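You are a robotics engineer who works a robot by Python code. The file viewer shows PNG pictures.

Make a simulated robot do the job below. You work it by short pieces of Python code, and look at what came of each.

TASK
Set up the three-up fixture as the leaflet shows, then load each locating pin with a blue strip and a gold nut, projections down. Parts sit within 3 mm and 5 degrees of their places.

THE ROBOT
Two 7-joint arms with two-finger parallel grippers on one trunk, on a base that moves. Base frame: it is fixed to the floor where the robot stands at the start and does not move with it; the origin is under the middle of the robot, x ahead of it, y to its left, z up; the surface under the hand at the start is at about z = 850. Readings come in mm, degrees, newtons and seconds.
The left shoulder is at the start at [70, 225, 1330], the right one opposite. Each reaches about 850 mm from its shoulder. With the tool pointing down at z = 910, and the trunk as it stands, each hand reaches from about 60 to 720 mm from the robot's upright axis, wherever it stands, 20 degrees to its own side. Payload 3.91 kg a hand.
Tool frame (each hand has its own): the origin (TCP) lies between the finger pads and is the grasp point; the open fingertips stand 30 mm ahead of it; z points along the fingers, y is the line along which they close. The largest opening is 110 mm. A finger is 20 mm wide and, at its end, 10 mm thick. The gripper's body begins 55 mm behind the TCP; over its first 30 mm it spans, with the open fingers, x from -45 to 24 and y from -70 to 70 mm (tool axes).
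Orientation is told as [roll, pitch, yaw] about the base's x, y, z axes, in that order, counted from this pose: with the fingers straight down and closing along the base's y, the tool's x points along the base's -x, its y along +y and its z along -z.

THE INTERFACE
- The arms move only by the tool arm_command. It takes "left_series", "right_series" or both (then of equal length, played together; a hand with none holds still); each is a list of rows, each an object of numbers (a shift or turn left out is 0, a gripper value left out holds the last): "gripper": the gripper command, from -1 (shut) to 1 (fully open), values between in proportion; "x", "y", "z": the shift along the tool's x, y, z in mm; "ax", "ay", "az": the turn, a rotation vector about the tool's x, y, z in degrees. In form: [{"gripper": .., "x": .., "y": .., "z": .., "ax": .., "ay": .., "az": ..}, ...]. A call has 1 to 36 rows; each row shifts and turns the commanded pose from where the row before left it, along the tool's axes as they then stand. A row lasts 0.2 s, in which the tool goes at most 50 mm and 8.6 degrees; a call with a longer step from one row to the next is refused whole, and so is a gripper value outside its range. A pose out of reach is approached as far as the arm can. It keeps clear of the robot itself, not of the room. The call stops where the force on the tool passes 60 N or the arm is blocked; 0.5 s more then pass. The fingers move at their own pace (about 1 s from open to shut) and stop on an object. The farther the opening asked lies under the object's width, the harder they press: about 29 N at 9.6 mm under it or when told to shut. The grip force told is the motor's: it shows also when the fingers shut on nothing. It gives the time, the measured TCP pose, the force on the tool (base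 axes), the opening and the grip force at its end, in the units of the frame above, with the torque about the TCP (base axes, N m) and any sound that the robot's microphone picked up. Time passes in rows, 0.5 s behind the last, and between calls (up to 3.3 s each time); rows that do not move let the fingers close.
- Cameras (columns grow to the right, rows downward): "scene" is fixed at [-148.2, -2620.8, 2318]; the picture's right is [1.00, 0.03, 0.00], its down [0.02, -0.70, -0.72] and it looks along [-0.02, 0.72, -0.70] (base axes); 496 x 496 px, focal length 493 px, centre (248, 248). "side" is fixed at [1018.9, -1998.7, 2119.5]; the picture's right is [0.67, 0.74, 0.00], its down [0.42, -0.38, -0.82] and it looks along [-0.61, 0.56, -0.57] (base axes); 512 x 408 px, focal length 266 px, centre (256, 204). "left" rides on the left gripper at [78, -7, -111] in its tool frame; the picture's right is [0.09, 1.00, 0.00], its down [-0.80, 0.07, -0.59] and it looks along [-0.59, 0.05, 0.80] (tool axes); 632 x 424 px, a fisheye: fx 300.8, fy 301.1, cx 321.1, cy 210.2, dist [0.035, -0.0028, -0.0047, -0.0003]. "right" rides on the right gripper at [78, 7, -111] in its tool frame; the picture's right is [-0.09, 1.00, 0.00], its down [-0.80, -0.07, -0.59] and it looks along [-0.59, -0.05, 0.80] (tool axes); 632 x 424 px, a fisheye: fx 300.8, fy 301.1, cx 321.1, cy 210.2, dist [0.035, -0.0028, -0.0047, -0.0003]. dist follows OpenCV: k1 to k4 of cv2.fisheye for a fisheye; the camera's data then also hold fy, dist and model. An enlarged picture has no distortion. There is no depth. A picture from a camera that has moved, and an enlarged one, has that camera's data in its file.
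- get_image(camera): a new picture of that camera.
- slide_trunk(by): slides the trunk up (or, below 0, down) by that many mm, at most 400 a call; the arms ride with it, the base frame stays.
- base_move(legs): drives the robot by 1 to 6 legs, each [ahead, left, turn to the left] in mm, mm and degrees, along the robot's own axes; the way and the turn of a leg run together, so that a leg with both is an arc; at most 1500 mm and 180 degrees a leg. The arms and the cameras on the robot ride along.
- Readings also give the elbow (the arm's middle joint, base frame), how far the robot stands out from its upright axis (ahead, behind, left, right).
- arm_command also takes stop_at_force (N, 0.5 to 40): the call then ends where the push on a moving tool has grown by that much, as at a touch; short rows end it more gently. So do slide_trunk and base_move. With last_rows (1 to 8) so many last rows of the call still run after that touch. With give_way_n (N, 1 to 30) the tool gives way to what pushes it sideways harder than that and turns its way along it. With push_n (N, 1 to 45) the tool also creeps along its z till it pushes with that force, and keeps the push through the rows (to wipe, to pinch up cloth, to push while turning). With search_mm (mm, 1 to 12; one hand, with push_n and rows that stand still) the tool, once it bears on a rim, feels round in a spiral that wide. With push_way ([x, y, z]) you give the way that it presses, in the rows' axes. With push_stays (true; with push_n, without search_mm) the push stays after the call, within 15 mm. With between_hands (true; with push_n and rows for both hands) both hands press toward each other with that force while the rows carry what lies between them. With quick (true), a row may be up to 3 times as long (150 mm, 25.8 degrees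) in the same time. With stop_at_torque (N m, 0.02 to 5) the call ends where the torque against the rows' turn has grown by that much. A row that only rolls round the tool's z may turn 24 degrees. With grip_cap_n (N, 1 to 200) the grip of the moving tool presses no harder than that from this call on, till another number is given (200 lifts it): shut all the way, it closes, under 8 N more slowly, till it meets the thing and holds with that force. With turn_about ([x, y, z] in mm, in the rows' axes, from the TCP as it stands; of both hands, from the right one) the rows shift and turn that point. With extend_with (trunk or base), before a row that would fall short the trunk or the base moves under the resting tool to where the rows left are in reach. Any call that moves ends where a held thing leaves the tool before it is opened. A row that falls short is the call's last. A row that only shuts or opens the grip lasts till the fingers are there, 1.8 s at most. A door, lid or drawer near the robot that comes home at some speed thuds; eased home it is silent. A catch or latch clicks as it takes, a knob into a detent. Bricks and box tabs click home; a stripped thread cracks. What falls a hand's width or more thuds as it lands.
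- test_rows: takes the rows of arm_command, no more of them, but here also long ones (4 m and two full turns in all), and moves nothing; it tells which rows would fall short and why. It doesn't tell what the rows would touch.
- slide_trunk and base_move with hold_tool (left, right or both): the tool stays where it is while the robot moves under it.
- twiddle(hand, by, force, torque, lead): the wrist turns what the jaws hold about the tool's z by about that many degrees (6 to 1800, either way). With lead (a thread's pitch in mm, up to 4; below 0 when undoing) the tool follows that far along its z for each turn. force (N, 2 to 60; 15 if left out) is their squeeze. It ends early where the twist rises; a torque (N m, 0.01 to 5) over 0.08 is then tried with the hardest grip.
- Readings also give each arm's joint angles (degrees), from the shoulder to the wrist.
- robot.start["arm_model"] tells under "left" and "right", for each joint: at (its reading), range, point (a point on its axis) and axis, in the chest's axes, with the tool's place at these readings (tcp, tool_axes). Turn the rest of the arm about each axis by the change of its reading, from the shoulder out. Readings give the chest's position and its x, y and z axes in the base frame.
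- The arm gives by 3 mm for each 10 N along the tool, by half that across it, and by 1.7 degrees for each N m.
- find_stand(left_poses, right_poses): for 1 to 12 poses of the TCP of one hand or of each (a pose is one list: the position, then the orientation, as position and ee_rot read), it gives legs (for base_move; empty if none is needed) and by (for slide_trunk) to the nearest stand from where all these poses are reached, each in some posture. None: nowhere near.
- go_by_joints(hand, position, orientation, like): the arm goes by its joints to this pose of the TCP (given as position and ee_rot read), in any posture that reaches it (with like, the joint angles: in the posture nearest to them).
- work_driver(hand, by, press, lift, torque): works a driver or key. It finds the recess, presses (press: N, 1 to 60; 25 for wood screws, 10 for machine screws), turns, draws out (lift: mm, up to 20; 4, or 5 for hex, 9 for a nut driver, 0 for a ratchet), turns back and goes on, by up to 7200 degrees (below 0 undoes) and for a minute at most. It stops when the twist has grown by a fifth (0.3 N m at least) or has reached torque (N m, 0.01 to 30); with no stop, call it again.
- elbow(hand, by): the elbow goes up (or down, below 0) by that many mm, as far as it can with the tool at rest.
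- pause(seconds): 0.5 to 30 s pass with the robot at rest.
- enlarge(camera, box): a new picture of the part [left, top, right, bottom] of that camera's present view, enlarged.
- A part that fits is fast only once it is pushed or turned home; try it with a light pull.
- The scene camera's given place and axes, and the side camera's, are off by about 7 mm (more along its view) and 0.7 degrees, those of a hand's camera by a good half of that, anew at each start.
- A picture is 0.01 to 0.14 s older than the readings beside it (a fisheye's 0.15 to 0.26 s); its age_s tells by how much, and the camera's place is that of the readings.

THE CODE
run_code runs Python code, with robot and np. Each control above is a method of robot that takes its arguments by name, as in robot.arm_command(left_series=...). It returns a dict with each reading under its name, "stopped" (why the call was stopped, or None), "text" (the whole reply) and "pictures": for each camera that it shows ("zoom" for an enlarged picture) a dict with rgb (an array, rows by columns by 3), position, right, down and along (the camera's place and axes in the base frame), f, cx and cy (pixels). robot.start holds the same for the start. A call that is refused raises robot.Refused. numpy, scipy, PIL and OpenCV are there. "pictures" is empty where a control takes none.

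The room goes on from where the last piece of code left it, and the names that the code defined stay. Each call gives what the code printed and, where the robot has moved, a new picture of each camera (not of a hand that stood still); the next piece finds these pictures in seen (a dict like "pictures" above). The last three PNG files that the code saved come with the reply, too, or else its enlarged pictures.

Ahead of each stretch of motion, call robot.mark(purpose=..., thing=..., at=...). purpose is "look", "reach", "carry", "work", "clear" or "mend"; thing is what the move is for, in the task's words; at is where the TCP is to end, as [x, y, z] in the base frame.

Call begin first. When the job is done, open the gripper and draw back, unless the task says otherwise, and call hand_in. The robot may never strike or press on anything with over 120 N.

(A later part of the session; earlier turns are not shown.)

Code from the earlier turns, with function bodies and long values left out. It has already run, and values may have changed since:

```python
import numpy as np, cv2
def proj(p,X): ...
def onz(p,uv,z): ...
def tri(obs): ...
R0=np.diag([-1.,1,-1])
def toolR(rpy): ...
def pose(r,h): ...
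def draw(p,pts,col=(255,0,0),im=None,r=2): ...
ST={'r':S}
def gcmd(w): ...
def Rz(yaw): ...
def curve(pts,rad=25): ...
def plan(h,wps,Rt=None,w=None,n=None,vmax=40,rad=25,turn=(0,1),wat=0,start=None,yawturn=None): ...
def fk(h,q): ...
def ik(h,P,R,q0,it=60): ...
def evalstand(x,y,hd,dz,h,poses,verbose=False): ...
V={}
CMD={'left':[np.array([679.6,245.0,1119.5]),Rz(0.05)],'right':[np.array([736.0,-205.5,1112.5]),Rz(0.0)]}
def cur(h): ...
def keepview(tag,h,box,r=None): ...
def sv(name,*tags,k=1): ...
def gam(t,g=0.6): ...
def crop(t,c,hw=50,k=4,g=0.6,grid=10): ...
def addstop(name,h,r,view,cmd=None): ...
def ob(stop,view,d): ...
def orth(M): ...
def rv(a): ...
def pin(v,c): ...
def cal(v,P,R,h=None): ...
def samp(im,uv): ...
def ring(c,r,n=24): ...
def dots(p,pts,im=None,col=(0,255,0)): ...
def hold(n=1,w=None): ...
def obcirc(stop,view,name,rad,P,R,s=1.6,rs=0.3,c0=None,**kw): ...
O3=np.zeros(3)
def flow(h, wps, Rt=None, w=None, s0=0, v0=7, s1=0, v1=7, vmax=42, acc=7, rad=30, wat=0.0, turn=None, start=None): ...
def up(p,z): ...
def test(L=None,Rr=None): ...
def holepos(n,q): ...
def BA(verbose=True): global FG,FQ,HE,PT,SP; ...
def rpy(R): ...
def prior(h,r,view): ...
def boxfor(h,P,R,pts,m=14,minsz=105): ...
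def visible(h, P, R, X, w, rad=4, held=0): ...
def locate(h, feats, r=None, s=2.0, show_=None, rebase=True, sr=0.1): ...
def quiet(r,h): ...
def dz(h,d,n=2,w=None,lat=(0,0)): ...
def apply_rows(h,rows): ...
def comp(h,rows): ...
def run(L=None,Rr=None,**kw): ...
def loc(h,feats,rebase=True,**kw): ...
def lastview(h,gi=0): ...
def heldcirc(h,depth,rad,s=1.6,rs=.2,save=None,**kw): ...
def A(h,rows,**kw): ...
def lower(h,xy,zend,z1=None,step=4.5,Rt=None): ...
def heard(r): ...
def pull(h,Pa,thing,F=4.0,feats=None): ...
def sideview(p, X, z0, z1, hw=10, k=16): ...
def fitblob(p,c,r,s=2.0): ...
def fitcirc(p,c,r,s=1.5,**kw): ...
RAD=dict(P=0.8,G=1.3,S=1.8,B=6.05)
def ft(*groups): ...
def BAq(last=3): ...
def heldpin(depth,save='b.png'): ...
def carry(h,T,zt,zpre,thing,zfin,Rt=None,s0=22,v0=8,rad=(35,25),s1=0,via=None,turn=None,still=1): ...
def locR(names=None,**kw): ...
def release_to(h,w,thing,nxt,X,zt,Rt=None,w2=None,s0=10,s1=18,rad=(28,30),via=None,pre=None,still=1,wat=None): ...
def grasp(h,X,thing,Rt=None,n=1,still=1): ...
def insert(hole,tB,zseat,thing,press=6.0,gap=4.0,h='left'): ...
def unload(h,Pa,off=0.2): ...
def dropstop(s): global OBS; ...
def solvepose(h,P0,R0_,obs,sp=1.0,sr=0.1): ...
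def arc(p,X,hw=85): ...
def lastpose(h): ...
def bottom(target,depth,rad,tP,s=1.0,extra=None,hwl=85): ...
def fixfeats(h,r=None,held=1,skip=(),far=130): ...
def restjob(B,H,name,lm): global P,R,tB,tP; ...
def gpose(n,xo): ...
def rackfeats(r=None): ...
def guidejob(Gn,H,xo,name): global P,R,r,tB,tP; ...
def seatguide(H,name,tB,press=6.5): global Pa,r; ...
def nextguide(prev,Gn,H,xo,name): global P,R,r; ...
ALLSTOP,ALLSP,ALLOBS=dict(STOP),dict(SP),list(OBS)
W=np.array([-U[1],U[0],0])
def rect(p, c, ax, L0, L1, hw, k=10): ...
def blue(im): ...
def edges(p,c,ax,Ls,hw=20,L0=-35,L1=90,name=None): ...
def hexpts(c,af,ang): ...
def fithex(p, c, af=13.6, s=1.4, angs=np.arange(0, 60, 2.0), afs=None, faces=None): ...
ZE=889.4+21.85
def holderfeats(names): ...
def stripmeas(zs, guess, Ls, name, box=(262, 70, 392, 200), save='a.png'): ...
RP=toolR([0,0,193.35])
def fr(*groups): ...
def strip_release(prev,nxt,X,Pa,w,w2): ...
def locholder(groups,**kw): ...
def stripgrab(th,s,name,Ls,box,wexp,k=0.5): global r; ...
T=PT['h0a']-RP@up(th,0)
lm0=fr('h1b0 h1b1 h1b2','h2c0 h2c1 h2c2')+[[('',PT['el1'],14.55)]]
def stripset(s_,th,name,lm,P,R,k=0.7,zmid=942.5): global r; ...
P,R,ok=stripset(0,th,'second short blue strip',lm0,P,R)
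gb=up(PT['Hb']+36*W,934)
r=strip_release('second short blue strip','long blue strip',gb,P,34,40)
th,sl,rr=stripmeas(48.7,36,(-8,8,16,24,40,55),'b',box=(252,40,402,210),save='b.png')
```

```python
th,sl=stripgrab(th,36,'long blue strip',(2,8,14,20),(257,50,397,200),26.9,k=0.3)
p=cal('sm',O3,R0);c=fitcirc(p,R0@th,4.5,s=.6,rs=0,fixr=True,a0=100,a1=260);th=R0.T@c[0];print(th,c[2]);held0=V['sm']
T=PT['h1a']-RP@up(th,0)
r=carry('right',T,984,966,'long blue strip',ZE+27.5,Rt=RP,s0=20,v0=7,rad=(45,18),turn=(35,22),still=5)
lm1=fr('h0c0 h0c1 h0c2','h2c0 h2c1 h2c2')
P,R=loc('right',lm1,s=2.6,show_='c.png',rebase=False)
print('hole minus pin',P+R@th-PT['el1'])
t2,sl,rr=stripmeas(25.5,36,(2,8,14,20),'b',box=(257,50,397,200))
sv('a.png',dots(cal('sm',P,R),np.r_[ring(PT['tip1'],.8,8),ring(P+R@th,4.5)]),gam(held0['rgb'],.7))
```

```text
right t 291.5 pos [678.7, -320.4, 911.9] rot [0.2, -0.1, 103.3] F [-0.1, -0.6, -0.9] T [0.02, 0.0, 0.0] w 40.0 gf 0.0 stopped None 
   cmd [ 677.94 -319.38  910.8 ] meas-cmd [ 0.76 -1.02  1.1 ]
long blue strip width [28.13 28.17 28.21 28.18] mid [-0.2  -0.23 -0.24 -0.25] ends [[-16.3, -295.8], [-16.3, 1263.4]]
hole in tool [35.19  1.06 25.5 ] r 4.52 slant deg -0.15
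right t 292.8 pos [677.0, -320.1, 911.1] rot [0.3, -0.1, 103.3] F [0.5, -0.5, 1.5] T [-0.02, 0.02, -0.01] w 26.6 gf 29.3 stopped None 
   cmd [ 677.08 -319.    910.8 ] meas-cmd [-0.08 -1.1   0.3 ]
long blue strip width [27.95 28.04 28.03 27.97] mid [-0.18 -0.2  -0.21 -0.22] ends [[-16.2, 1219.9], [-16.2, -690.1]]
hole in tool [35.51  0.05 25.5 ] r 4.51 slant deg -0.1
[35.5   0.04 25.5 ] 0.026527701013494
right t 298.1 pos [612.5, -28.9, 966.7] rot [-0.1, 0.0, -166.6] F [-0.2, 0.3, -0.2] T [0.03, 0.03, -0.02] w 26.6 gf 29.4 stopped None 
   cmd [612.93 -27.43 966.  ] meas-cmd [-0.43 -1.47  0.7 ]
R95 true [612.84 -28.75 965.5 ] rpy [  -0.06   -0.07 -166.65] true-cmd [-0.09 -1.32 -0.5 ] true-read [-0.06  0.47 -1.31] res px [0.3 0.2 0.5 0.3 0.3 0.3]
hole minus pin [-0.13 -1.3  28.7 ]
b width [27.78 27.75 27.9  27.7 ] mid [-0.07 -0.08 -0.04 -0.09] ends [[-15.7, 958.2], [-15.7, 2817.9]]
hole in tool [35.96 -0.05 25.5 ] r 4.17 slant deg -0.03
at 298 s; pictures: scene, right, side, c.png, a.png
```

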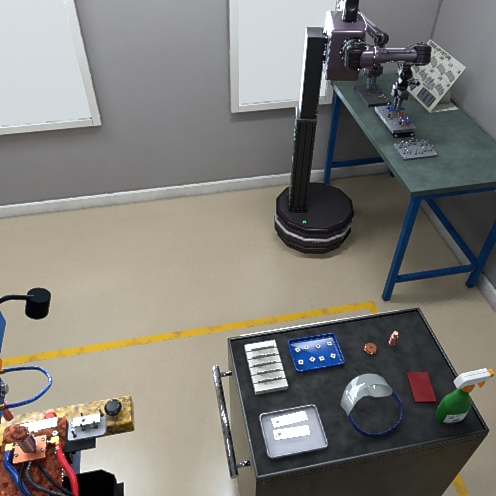

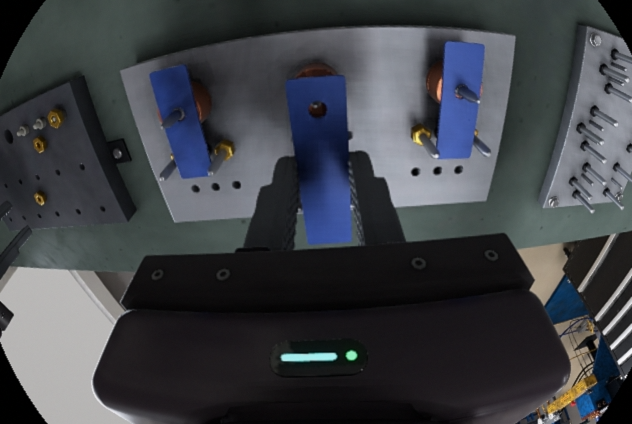

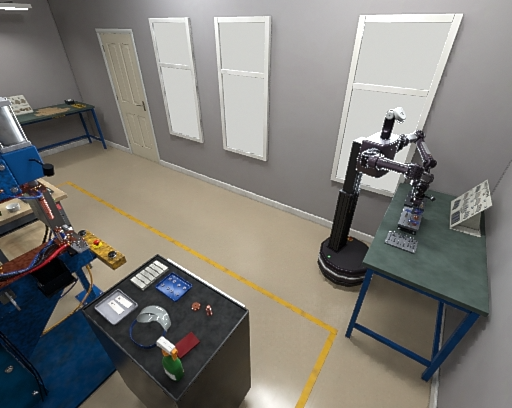

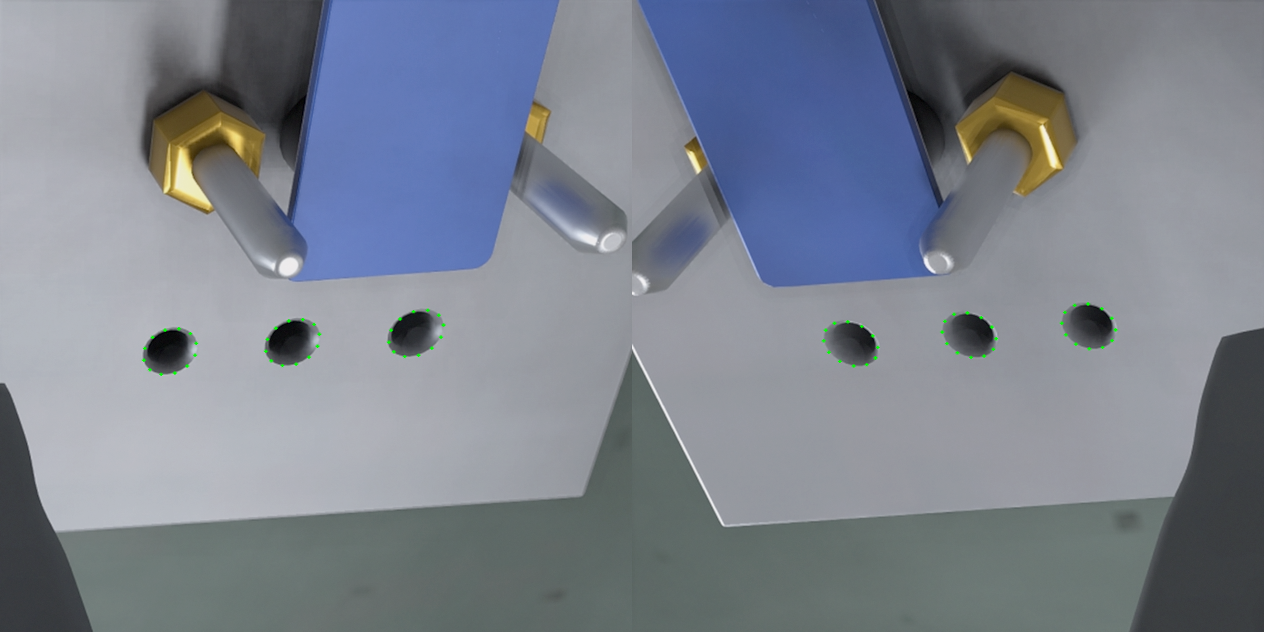

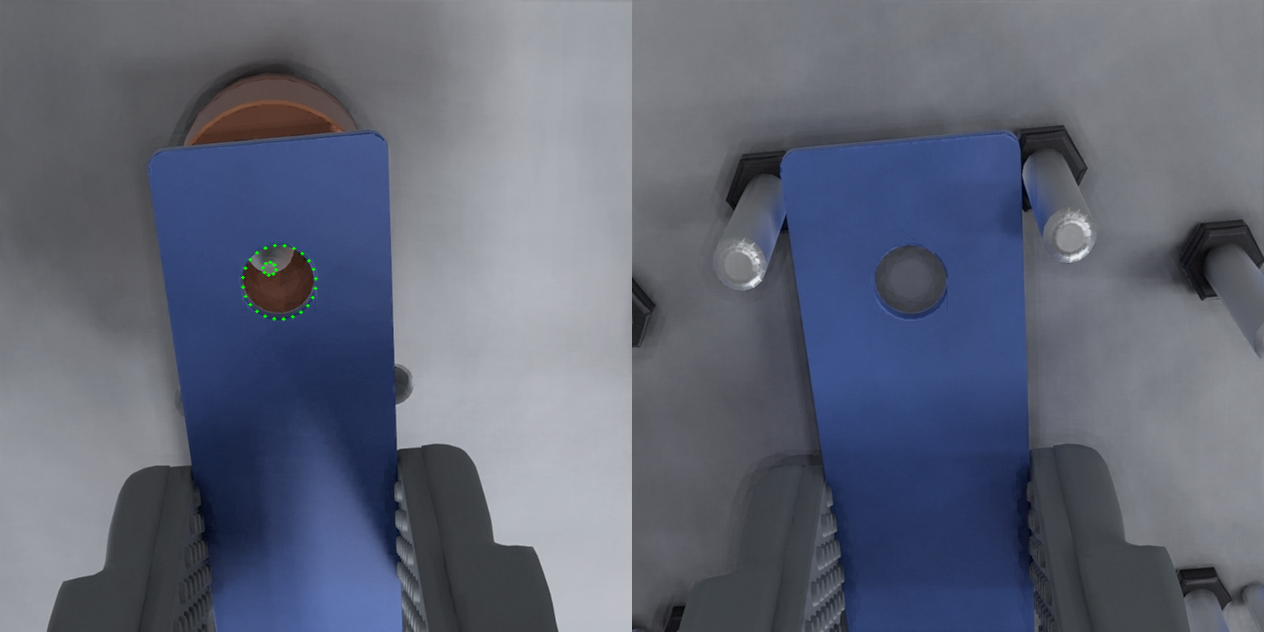

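```python
e=up(PT['el1']-(P+R@th),0);C=cur('right')[0]
r=A('right',plan('right',[up(C+0.3*e,957.8)],n=3)+hold(3),stop_at_force=3.5)
P,R=loc('right',lm1,s=2.0,rebase=True);print('hole minus pin',P+R@th-PT['el1'],'tail minus rest',P+R@(th-[68,0,0])-PT['h1c1'])
assert not r['stopped']
P,R,ok=stripset(1,th,'long blue strip',lm1,P,R,k=0.8,zmid=942.3)
```

```text
right t 299.5 pos [612.1, -27.9, 958.1] rot [-0.1, 0.0, -166.6] F [-0.3, -0.1, 0.7] T [0.04, -0.05, -0.03] w 26.6 gf 29.0 stopped None 
   cmd [612.97 -27.04 957.8 ] meas-cmd [-0.87 -0.86  0.3 ]
R96 true [612.45 -28.07 958.04] rpy [  -0.02   -0.04 -166.66] true-cmd [-0.52 -1.03  0.24] true-read [ 0.11  0.12 -0.55] res px [0.2 0.1 0.3 0.2 0.1 0.1]
hole minus pin [-0.5  -0.64 21.26] tail minus rest [-0.62 -0.66 43.16]
right t 301.5 pos [613.5, -26.6, 942.9] rot [-0.1, 0.0, -166.6] F [1.4, 0.2, -0.8] T [0.02, -0.01, 0.02] w 26.6 gf 28.6 stopped None 
   cmd [612.85 -27.56 942.3 ] meas-cmd [0.65 0.96 0.6 ]
R97 true [612.85 -26.81 942.08] rpy [  -0.02   -0.11 -166.64] true-cmd [-0.01  0.74 -0.22] true-read [-0.59 -0.11 -0.89] res px [0.3 0.  0.5 0.3 0.2 0.2]
pin minus hole [ 0.14 -0.62 -5.27]
right t 303.3 pos [613.3, -28.0, 940.3] rot [-0.1, 0.0, -166.6] F [0.6, 0.3, -0.1] T [0.01, 0.01, -0.01] w 26.6 gf 29.4 stopped stopped in row 6 (right hand): the force on the tool changed by as much as was asked; the commanded pose now lies on the row's line, as far along as the tool got ["stopped in row 6 (right hand): the force on the tool changed by as much as was asked; the commanded pose now lies on the row's line, as far along as the tool got"]
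   cmd [612.99 -27.44 936.82] meas-cmd [ 0.31 -0.56  3.48]
R98 true [613.52 -27.82 939.45] rpy [   0.02   -0.06 -166.63] true-cmd [ 0.53 -0.39  2.64] true-read [ 0.08 -0.28 -1.29] res px [0.1 0.1 0.3 0.4 0.2 0.3]
hole minus pin [ 0.55 -0.4   2.67]
at 303 s; pictures: scene, right, side, a.png
```

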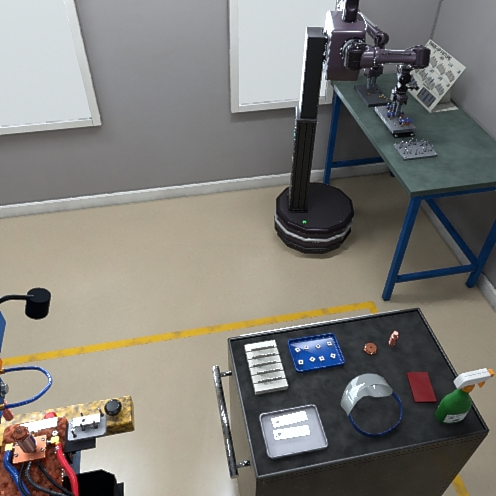

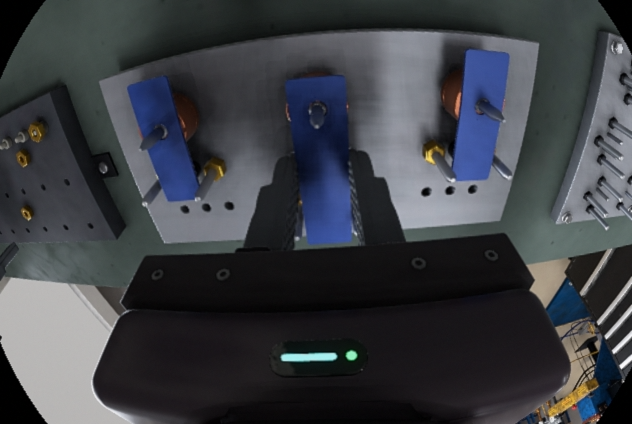

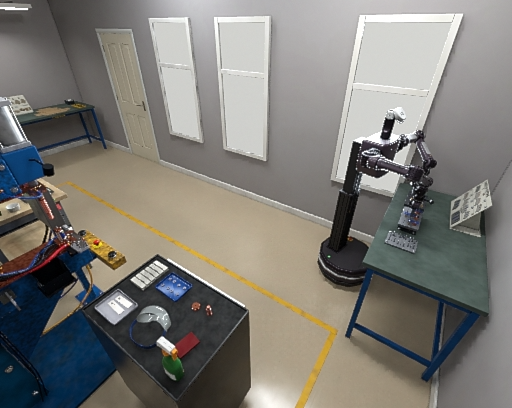

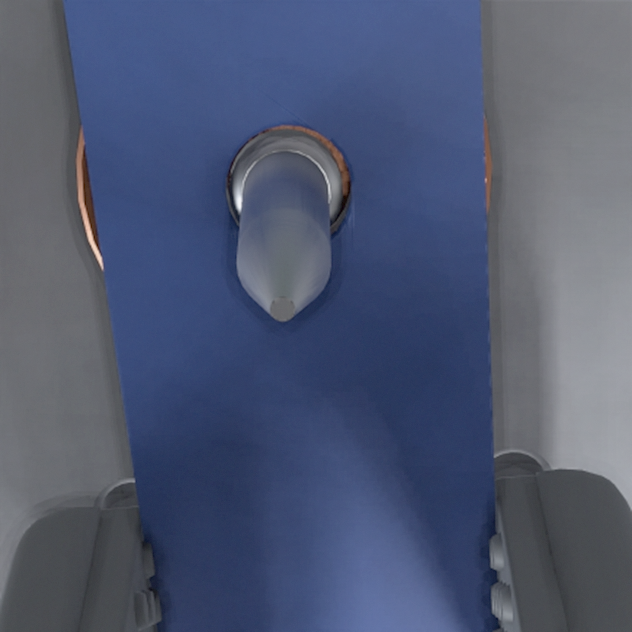

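```python
CMD['right'][0]=P.copy()
robot.mark(purpose='clear',thing='long blue strip',at=[670,-310,1030])
A('right',hold(1,38))
rows=flow('right',[up(P,1000),[670,-310,1030]],toolR([0,0,176]),s0=30,v0=10,rad=30,turn=(45,0));test(Rr=rows)
r=A('right',rows+hold(2))
keepview('t','right',[20,90,190,250]);keepview('u','scene',[375,100,420,140]);sv('a.png',gam('t',.8));sv('b.png',gam('u',.8),k=2)
GONE=[f'g{i}' for i in range(1,7)]
P,R=loc('left',rackfeats(),s=2.8,show_='c.png')
keepview('n','left',(268,95,373,200));c,a,af=fithex(cal('n',P,R),PT['NA'],13.8);print(c,a,af)
```

```text
right t 304.0 pos [613.2, -28.5, 938.5] rot [0.0, -0.1, -166.6] F [-1.0, 0.0, -0.4] T [0.03, 0.03, -0.01] w 38.2 gf 0.1 stopped None 
   cmd [613.52 -27.82 939.45] meas-cmd [-0.32 -0.68 -0.95]
right t 307.9 pos [669.2, -309.1, 1029.1] rot [0.0, 0.0, 175.9] F [-0.8, 0.3, 0.0] T [0.05, -0.01, -0.02] w 38.2 gf 0.0 stopped None 
   cmd [ 670. -310. 1030.] meas-cmd [-0.8  0.9 -0.9]
L99 true [513.49 278.42 946.43] rpy [ -0.07  -0.01 -59.81] true-cmd [1.09 2.62 1.44] true-read [0.52 0.21 0.06] res px [0.7 0.7 0.7 0.3 0.2 0.2 0.2 0.7 0.6]
[512.96 274.69 878.4 ] 29.83715229254133 13.745286470930427
at 308 s; pictures: scene, right, side, a.png, b.png, c.png
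```

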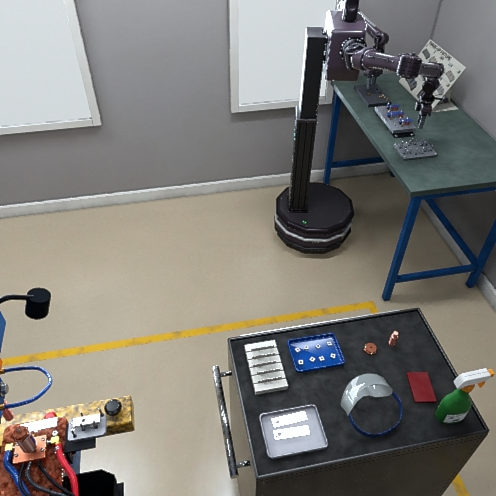

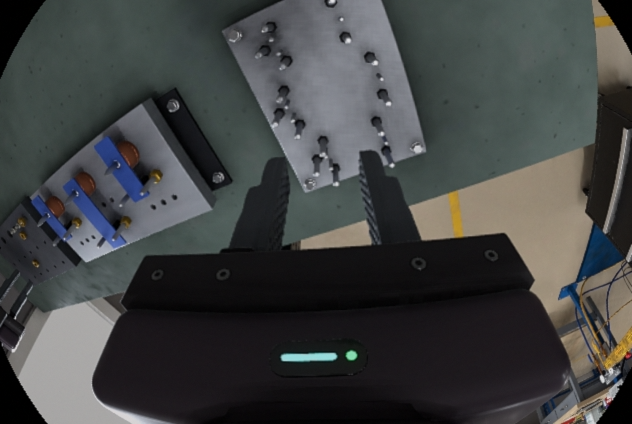

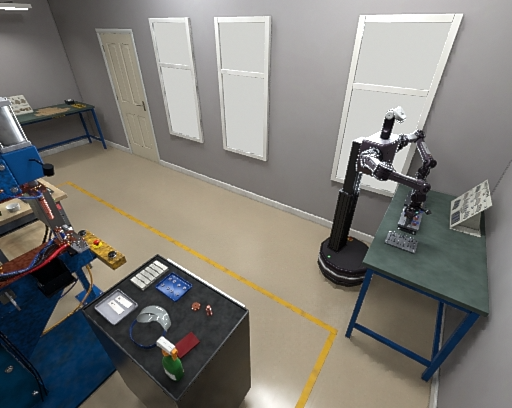

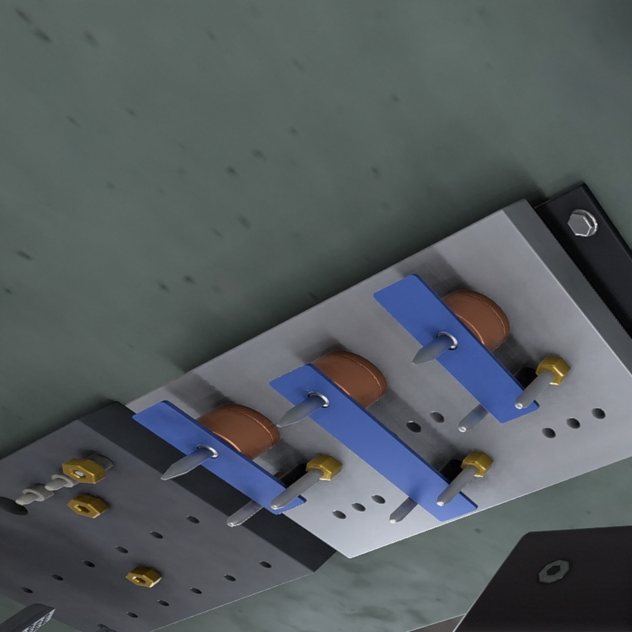

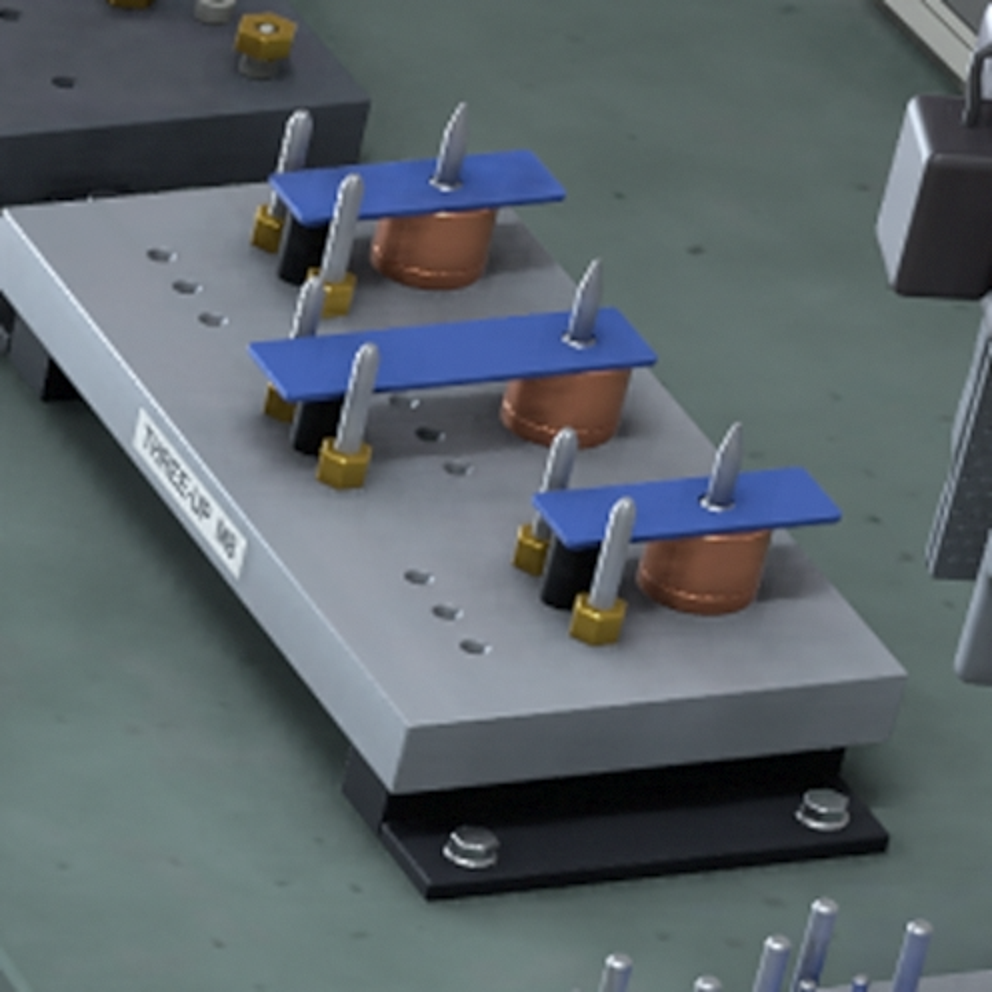

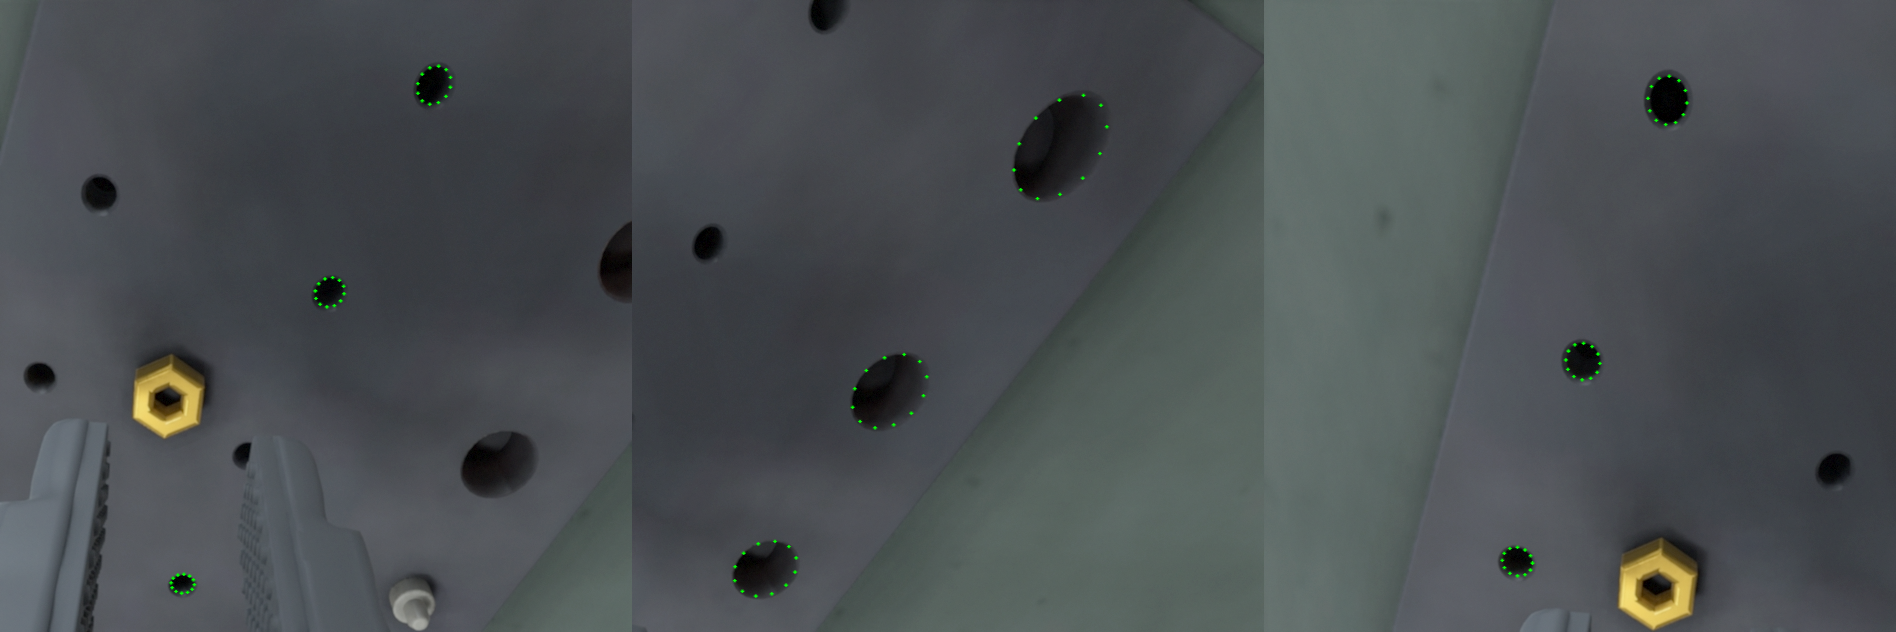

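```python
obs=[(cal('n',P,R),proj(cal('n',P,R),c))]
for v,st in(('L28_2','L28'),('L20_2','L20'),('L3d','L3'),('L2b','L2'),('L34_1','L34'),('L50_2','L50')):
    pp=cal(v,*(SP.get(st) or ALLSP[st]));uv=proj(pp,PT['NA'])
    if uv.min()<30 or uv.max()>600: continue
    cc,aa,ff=fithex(pp,up(c,878.6),13.8,angs=np.arange(24,37,2.));print(v,cc,round(aa,1),round(ff,2));obs.append((pp,proj(pp,cc)))
print(tri(obs))
keepview('n2','left',(292,118,342,168));keepview('n3','scene',(363,90,383,106))
sv('a.png',gam('n2',.9),dots(cal('n',P,R),hexpts(c,af,a)));sv('b.png',gam('n3',.8))
```

```text
L28_2 [512.94 275.11 878.6 ] 30.4 13.86
L20_2 [512.3  276.16 878.6 ] 30.2 13.68
L3d [512.45 275.39 878.6 ] 29.6 14.06
L2b [512.43 275.57 878.6 ] 29.6 13.61
L50_2 [513.25 275.44 878.6 ] 31.3 14.38
(array([512.72, 275.73, 879.37]), [0.6369613984819543, 0.5261840378736359, 0.4894660656830857, 0.18976415406212455, 0.25450027698223754, 0.37186723446726044])
at 308 s; pictures: a.png, b.png
```

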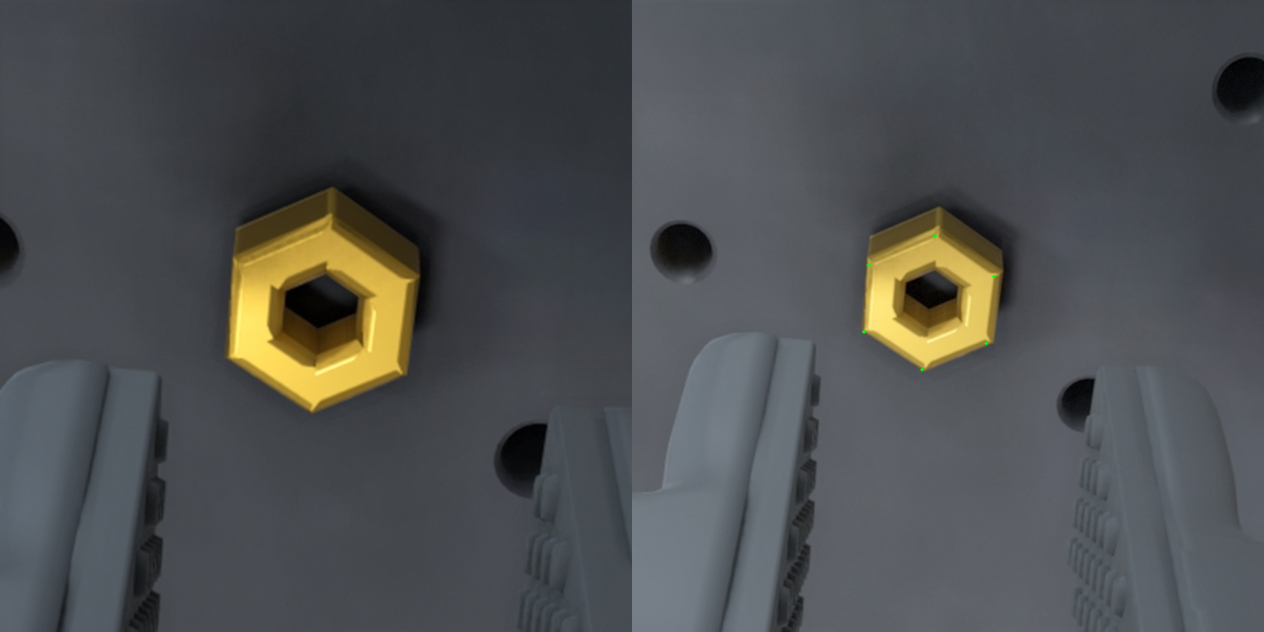

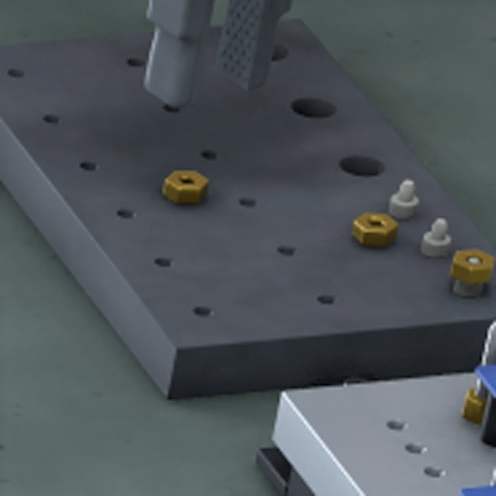

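```python
PT['NA']=np.array([512.75,275.4,879.3])
CMD['left'][0]=P-0.35*np.array([1.09,2.62,1.44]);RNA=toolR([0,0,-59.85])
X=up(PT['NA'],904.4)
robot.mark(purpose='reach',thing='first gold nut',at=list(up(X,903.6)))
r=A('left',flow('left',[X],RNA,s1=8,v1=5,vmax=12)+hold(2),stop_at_force=4)
def nutmeas(name,z,P,R,a0,save='a.png',s=2.0):
    keepview('n','left',(278,115,363,200));p=cal('n',P,R);c,a,af=fithex(p,up(PT[name],z),13.8,s=s,angs=a0+np.arange(-8,9,2.))
    print(name,c,'heading',round(a,1),'af',round(af,2),'in tool',R.T@(c-P));sv(save,dots(p,hexpts(c,af,a)));return c,a
P,R=loc('left',rackfeats(),s=2.6);c,a=nutmeas('NA',879.3,P,R,30)
```

```text
left t 310.9 pos [514.4, 275.0, 904.5] rot [-0.1, -0.1, -59.8] F [-0.5, -0.4, 0.2] T [0.01, 0.0, 0.01] w 23.7 gf 0.0 stopped None 
   cmd [512.75 275.4  904.4 ] meas-cmd [ 1.65 -0.4   0.1 ]
L100 true [513.3  276.08 905.39] rpy [ -0.1   -0.02 -59.75] true-cmd [0.55 0.68 0.99] true-read [-0.78  1.24  0.81] res px [0.5 1.9 0.3 0.2 0.4 0.9]
NA [510.5  273.26 879.3 ] heading 23.4 af 14.36 in tool [-1.02 -3.79 26.1 ]
at 311 s; pictures: scene, left, side, a.png
```

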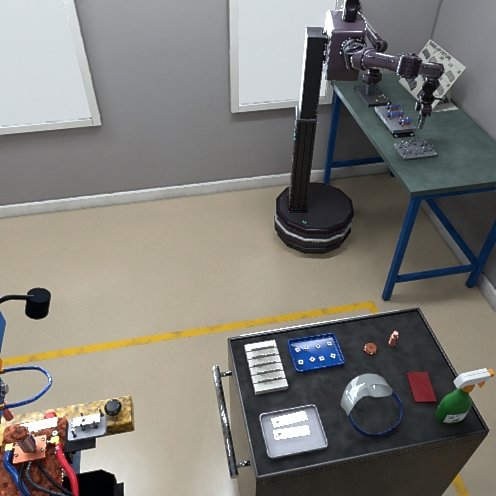

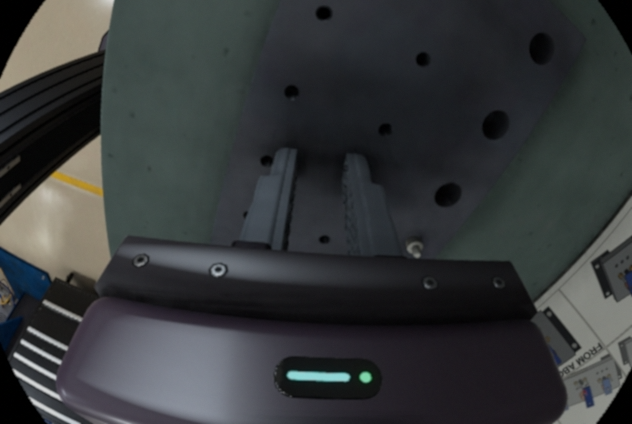

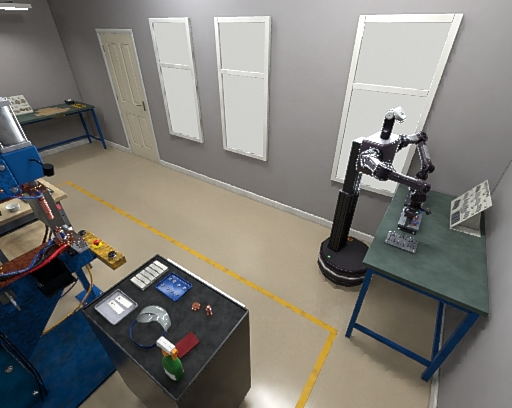

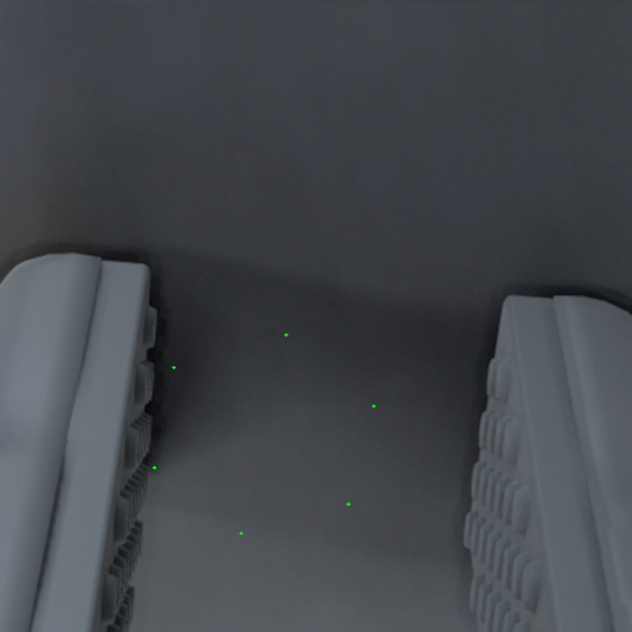

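```python
print(r['text'])
keepview('s','scene',(345,72,405,117));sv('a.png',gam('s',.8),k=2)
keepview('s2','side',(398,182,436,214));sv('b.png',gam('s2',.8),k=2)
keepview('t','right',[0,190,85,310]);keepview('t2','left',[180,100,460,260]);sv('c.png',gam('t',.7),gam('t2',.6))
```

```text
clock: 310.9
left_position: [514.4, 275.0, 904.5]
left_ee_rot: [-0.1, -0.1, -59.8]
left_force: [-0.5, -0.4, 0.2]
left_mean force: [-0.03, -0.1, -0.09]
left_ft_torque: [0.01, 0.0, 0.01]
left_gripper_width: 23.7
left_grip_force: 0.0
left_joint angles: [81.8, 80.5, -120.4, 121.2, -56.3, -20.1, 65.2]
left_elbow: [349.2, 460.5, 1321.2]
right_position: [669.4, -309.5, 1028.6]
right_ee_rot: [0.0, 0.0, 175.9]
right_force: [-1.1, 0.9, 0.0]
right_mean force: [-0.25, 0.07, -0.07]
right_ft_torque: [-0.01, 0.02, 0.02]
right_gripper_width: 38.2
right_grip_force: 0.0
right_joint angles: [108.6, 50.9, -123.3, 107.9, -68.7, 5.3, -31.3]
right_elbow: [482.3, -506.3, 1393.8]
left joints allow a turn about the tool's z of: [240.0, -100.0]
trunk travel left (down, up): [-835.0, 105.0]
robot x, y, heading: [214.0, -57.5, 0.1]
stands out: [556.0, 265.0, 590.0, 526.0]
chest position: [221.5, -56.8, 1341.0]
chest axes: [[1.0, -0.0001, -0.0033], [0.0001, 1.0, -0.0005], [0.0033, 0.0005, 1.0]]
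at 311 s; pictures: a.png, b.png, c.png
```

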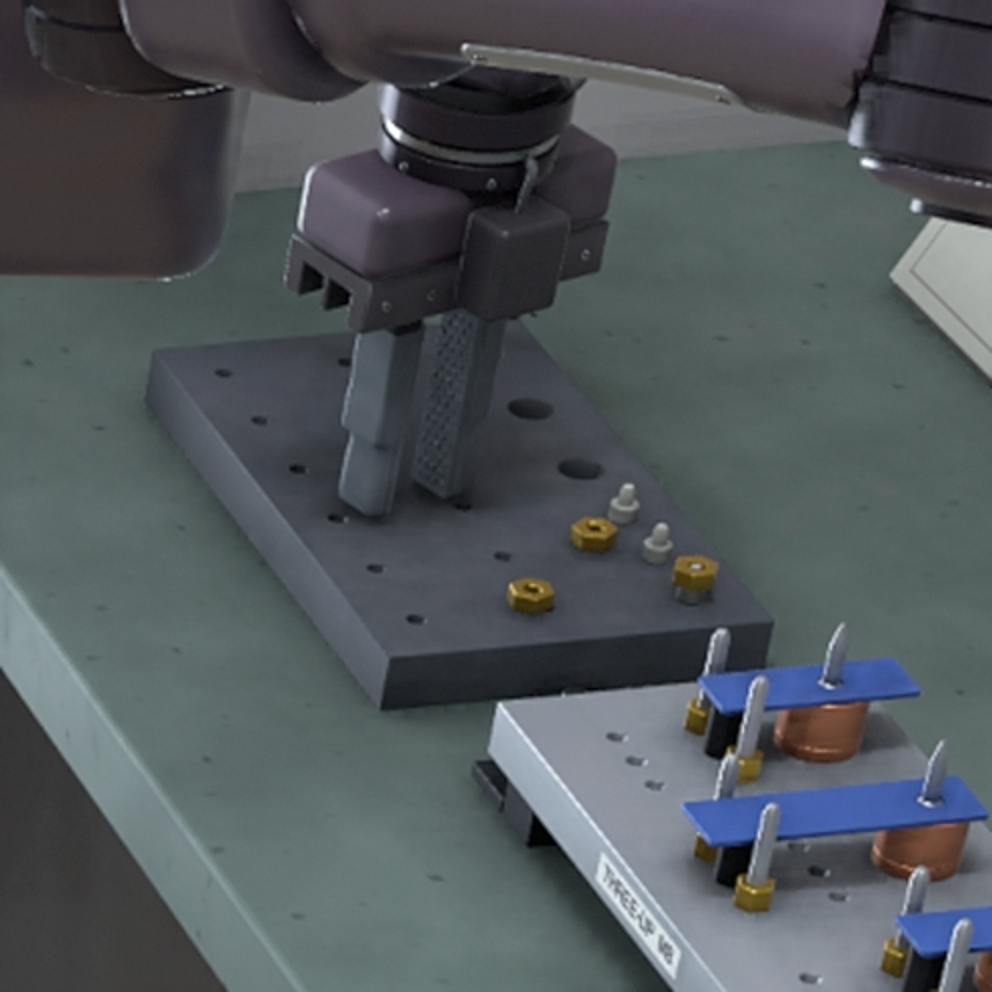

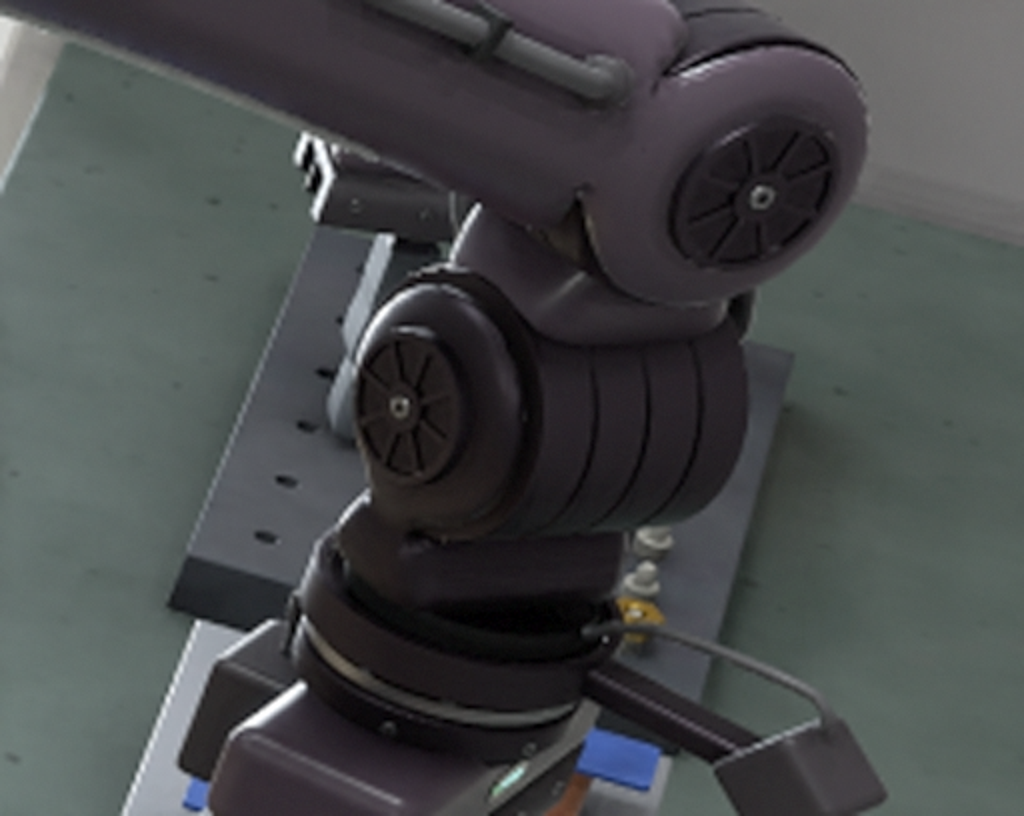

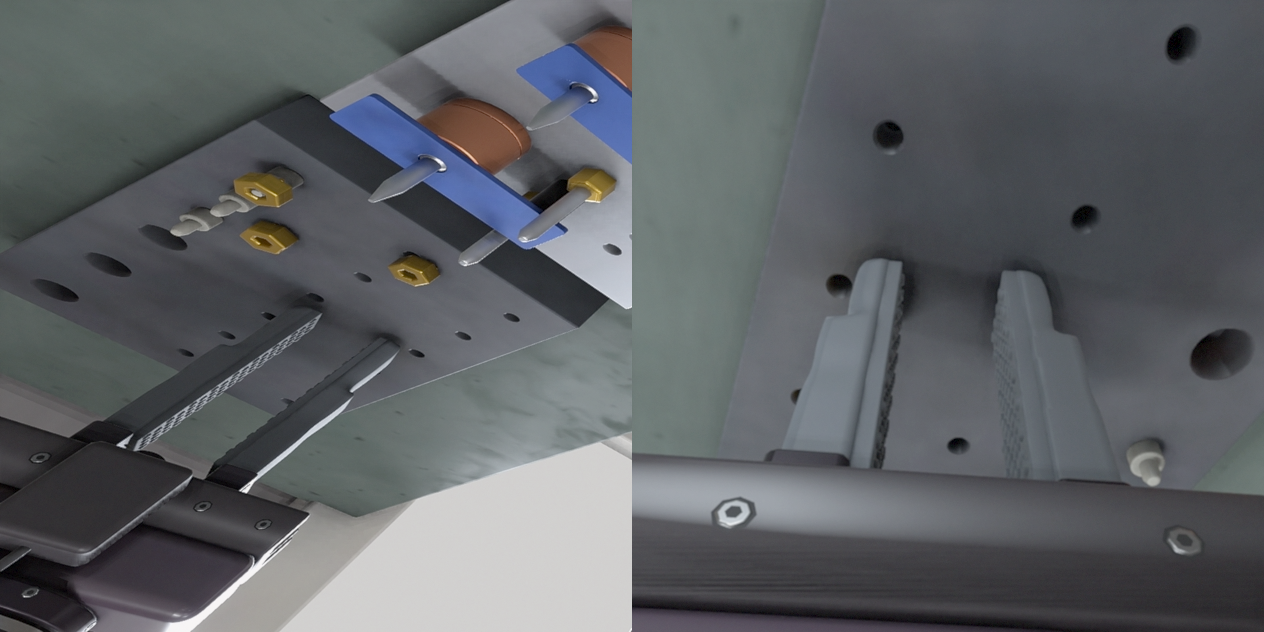

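```python
PR,RR=loc('right',fr('h0c0 h0c1 h0c2','h2c0 h2c1 h2c2'),s=2.6,rebase=False)
pr=cal('t',PR,RR)
for n,uv in(('new',(409,272)),('NB',(264,240)),('NC',(258,192))):print(n,onz(pr,uv,885 if n=='NC' else 879.3))
ps=V['s'];off=PT['NB']-onz(ps,(593/2,527/2),879.3);Xs=onz(ps,(531/2,588/2),879.3)+off;print('scene',Xs,'check NC',onz(ps,(696/2,566/2),885)+off)
keepview('t3','right',boxfor('right',PR,RR,[up(Xs,877)],minsz=34));p=cal('t3',PR,RR);X0=onz(pr,(409,272),879.3)
c,a,af=fithex(p,X0,13.9,s=2.1);print(c,a,af)
keepview('s3','scene',(370,93,384,105))
sv('a.png',dots(p,hexpts(c,af,a)));sv('b.png',gam('s3',.8))
```

```text
R101 true [ 670.04 -309.26 1028.56] rpy [ -0.    -0.03 175.97] true-cmd [ 0.04  0.74 -1.44] true-read [-0.39 -0.15 -0.21] res px [0.1 0.1 0.3 0.2 0.2 0.1]
new [551.56 191.73 879.3 ]
NB [581.46 240.82 879.3 ]
NC [610.67 201.42 885.  ]
scene [549.7  196.39 878.5 ] check NC [610.04 203.68 884.2 ]
[550.35 193.78 879.3 ] 4.958675186680992 14.355573029648948
at 311 s; pictures: a.png, b.png
```

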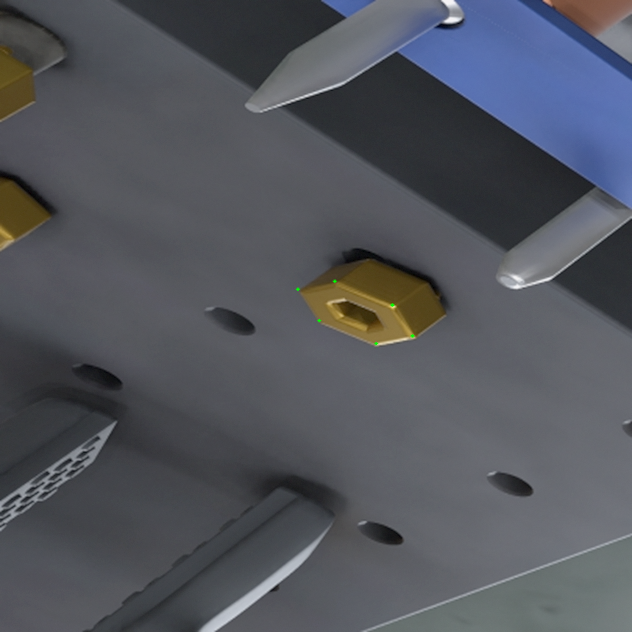

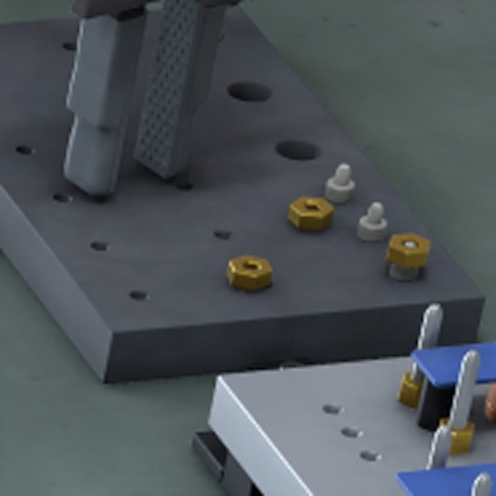

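```python
PT['NA']=np.array([549.8,196.0,879.3]);RNA=toolR([0,0,-25])
P=cur('left')[0];robot.mark(purpose='mend',thing='first gold nut',at=list(up(PT['NA'],903.6)))
rows=flow('left',[up(P,930),up(PT['NA'],930),up(PT['NA'],916)],RNA,rad=[22,13],vmax=25,turn=(10,5));test(rows)
r=A('left',rows+hold(3))
GONE=[f'g{i}' for i in range(1,7)]
def rackfeats(r=None,skip=('o1',)):
    r=ST['r'] if r is None else r;P,R=pose(r,'left');ok=lambda n:n not in skip and np.hypot(*(PT[n]-P)[:2])<135 and visible('left',P,R,PT[n],r['left_gripper_width'],RAD[n[0]],0)
    return ft(*[' '.join(g) for g in([n for n in(f'o{i}' for i in range(1,7)) if ok(n)],[n for n in('e1','e2','e3') if ok(n)],[n for n in GONE if ok(n)]) if g])
P,R=loc('left',rackfeats(),s=2.6,rebase=False,show_='b.png');c,a=nutmeas('NA',879.3,P,R,5,s=2.8)
```

```text
left t 313.4 pos [548.6, 194.3, 915.0] rot [-0.1, 0.1, -25.1] F [-0.8, -0.9, -0.5] T [0.0, -0.02, 0.0] w 23.7 gf 0.0 stopped None 
   cmd [549.8 196.  916. ] meas-cmd [-1.2 -1.7 -1. ]
L102 true [547.79 195.16 915.78] rpy [ -0.03   0.08 -25.04] true-cmd [-2.01 -0.84 -0.22] true-read [-0.32  1.17  0.95] res px [0.1 0.3 0.9 0.7 0.3 0.6 0.2]
NA [549.51 195.16 879.3 ] heading 3.8 af 14.76 in tool [-1.61  0.75 36.47]
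at 313 s; pictures: scene, left, side, b.png, a.png
```

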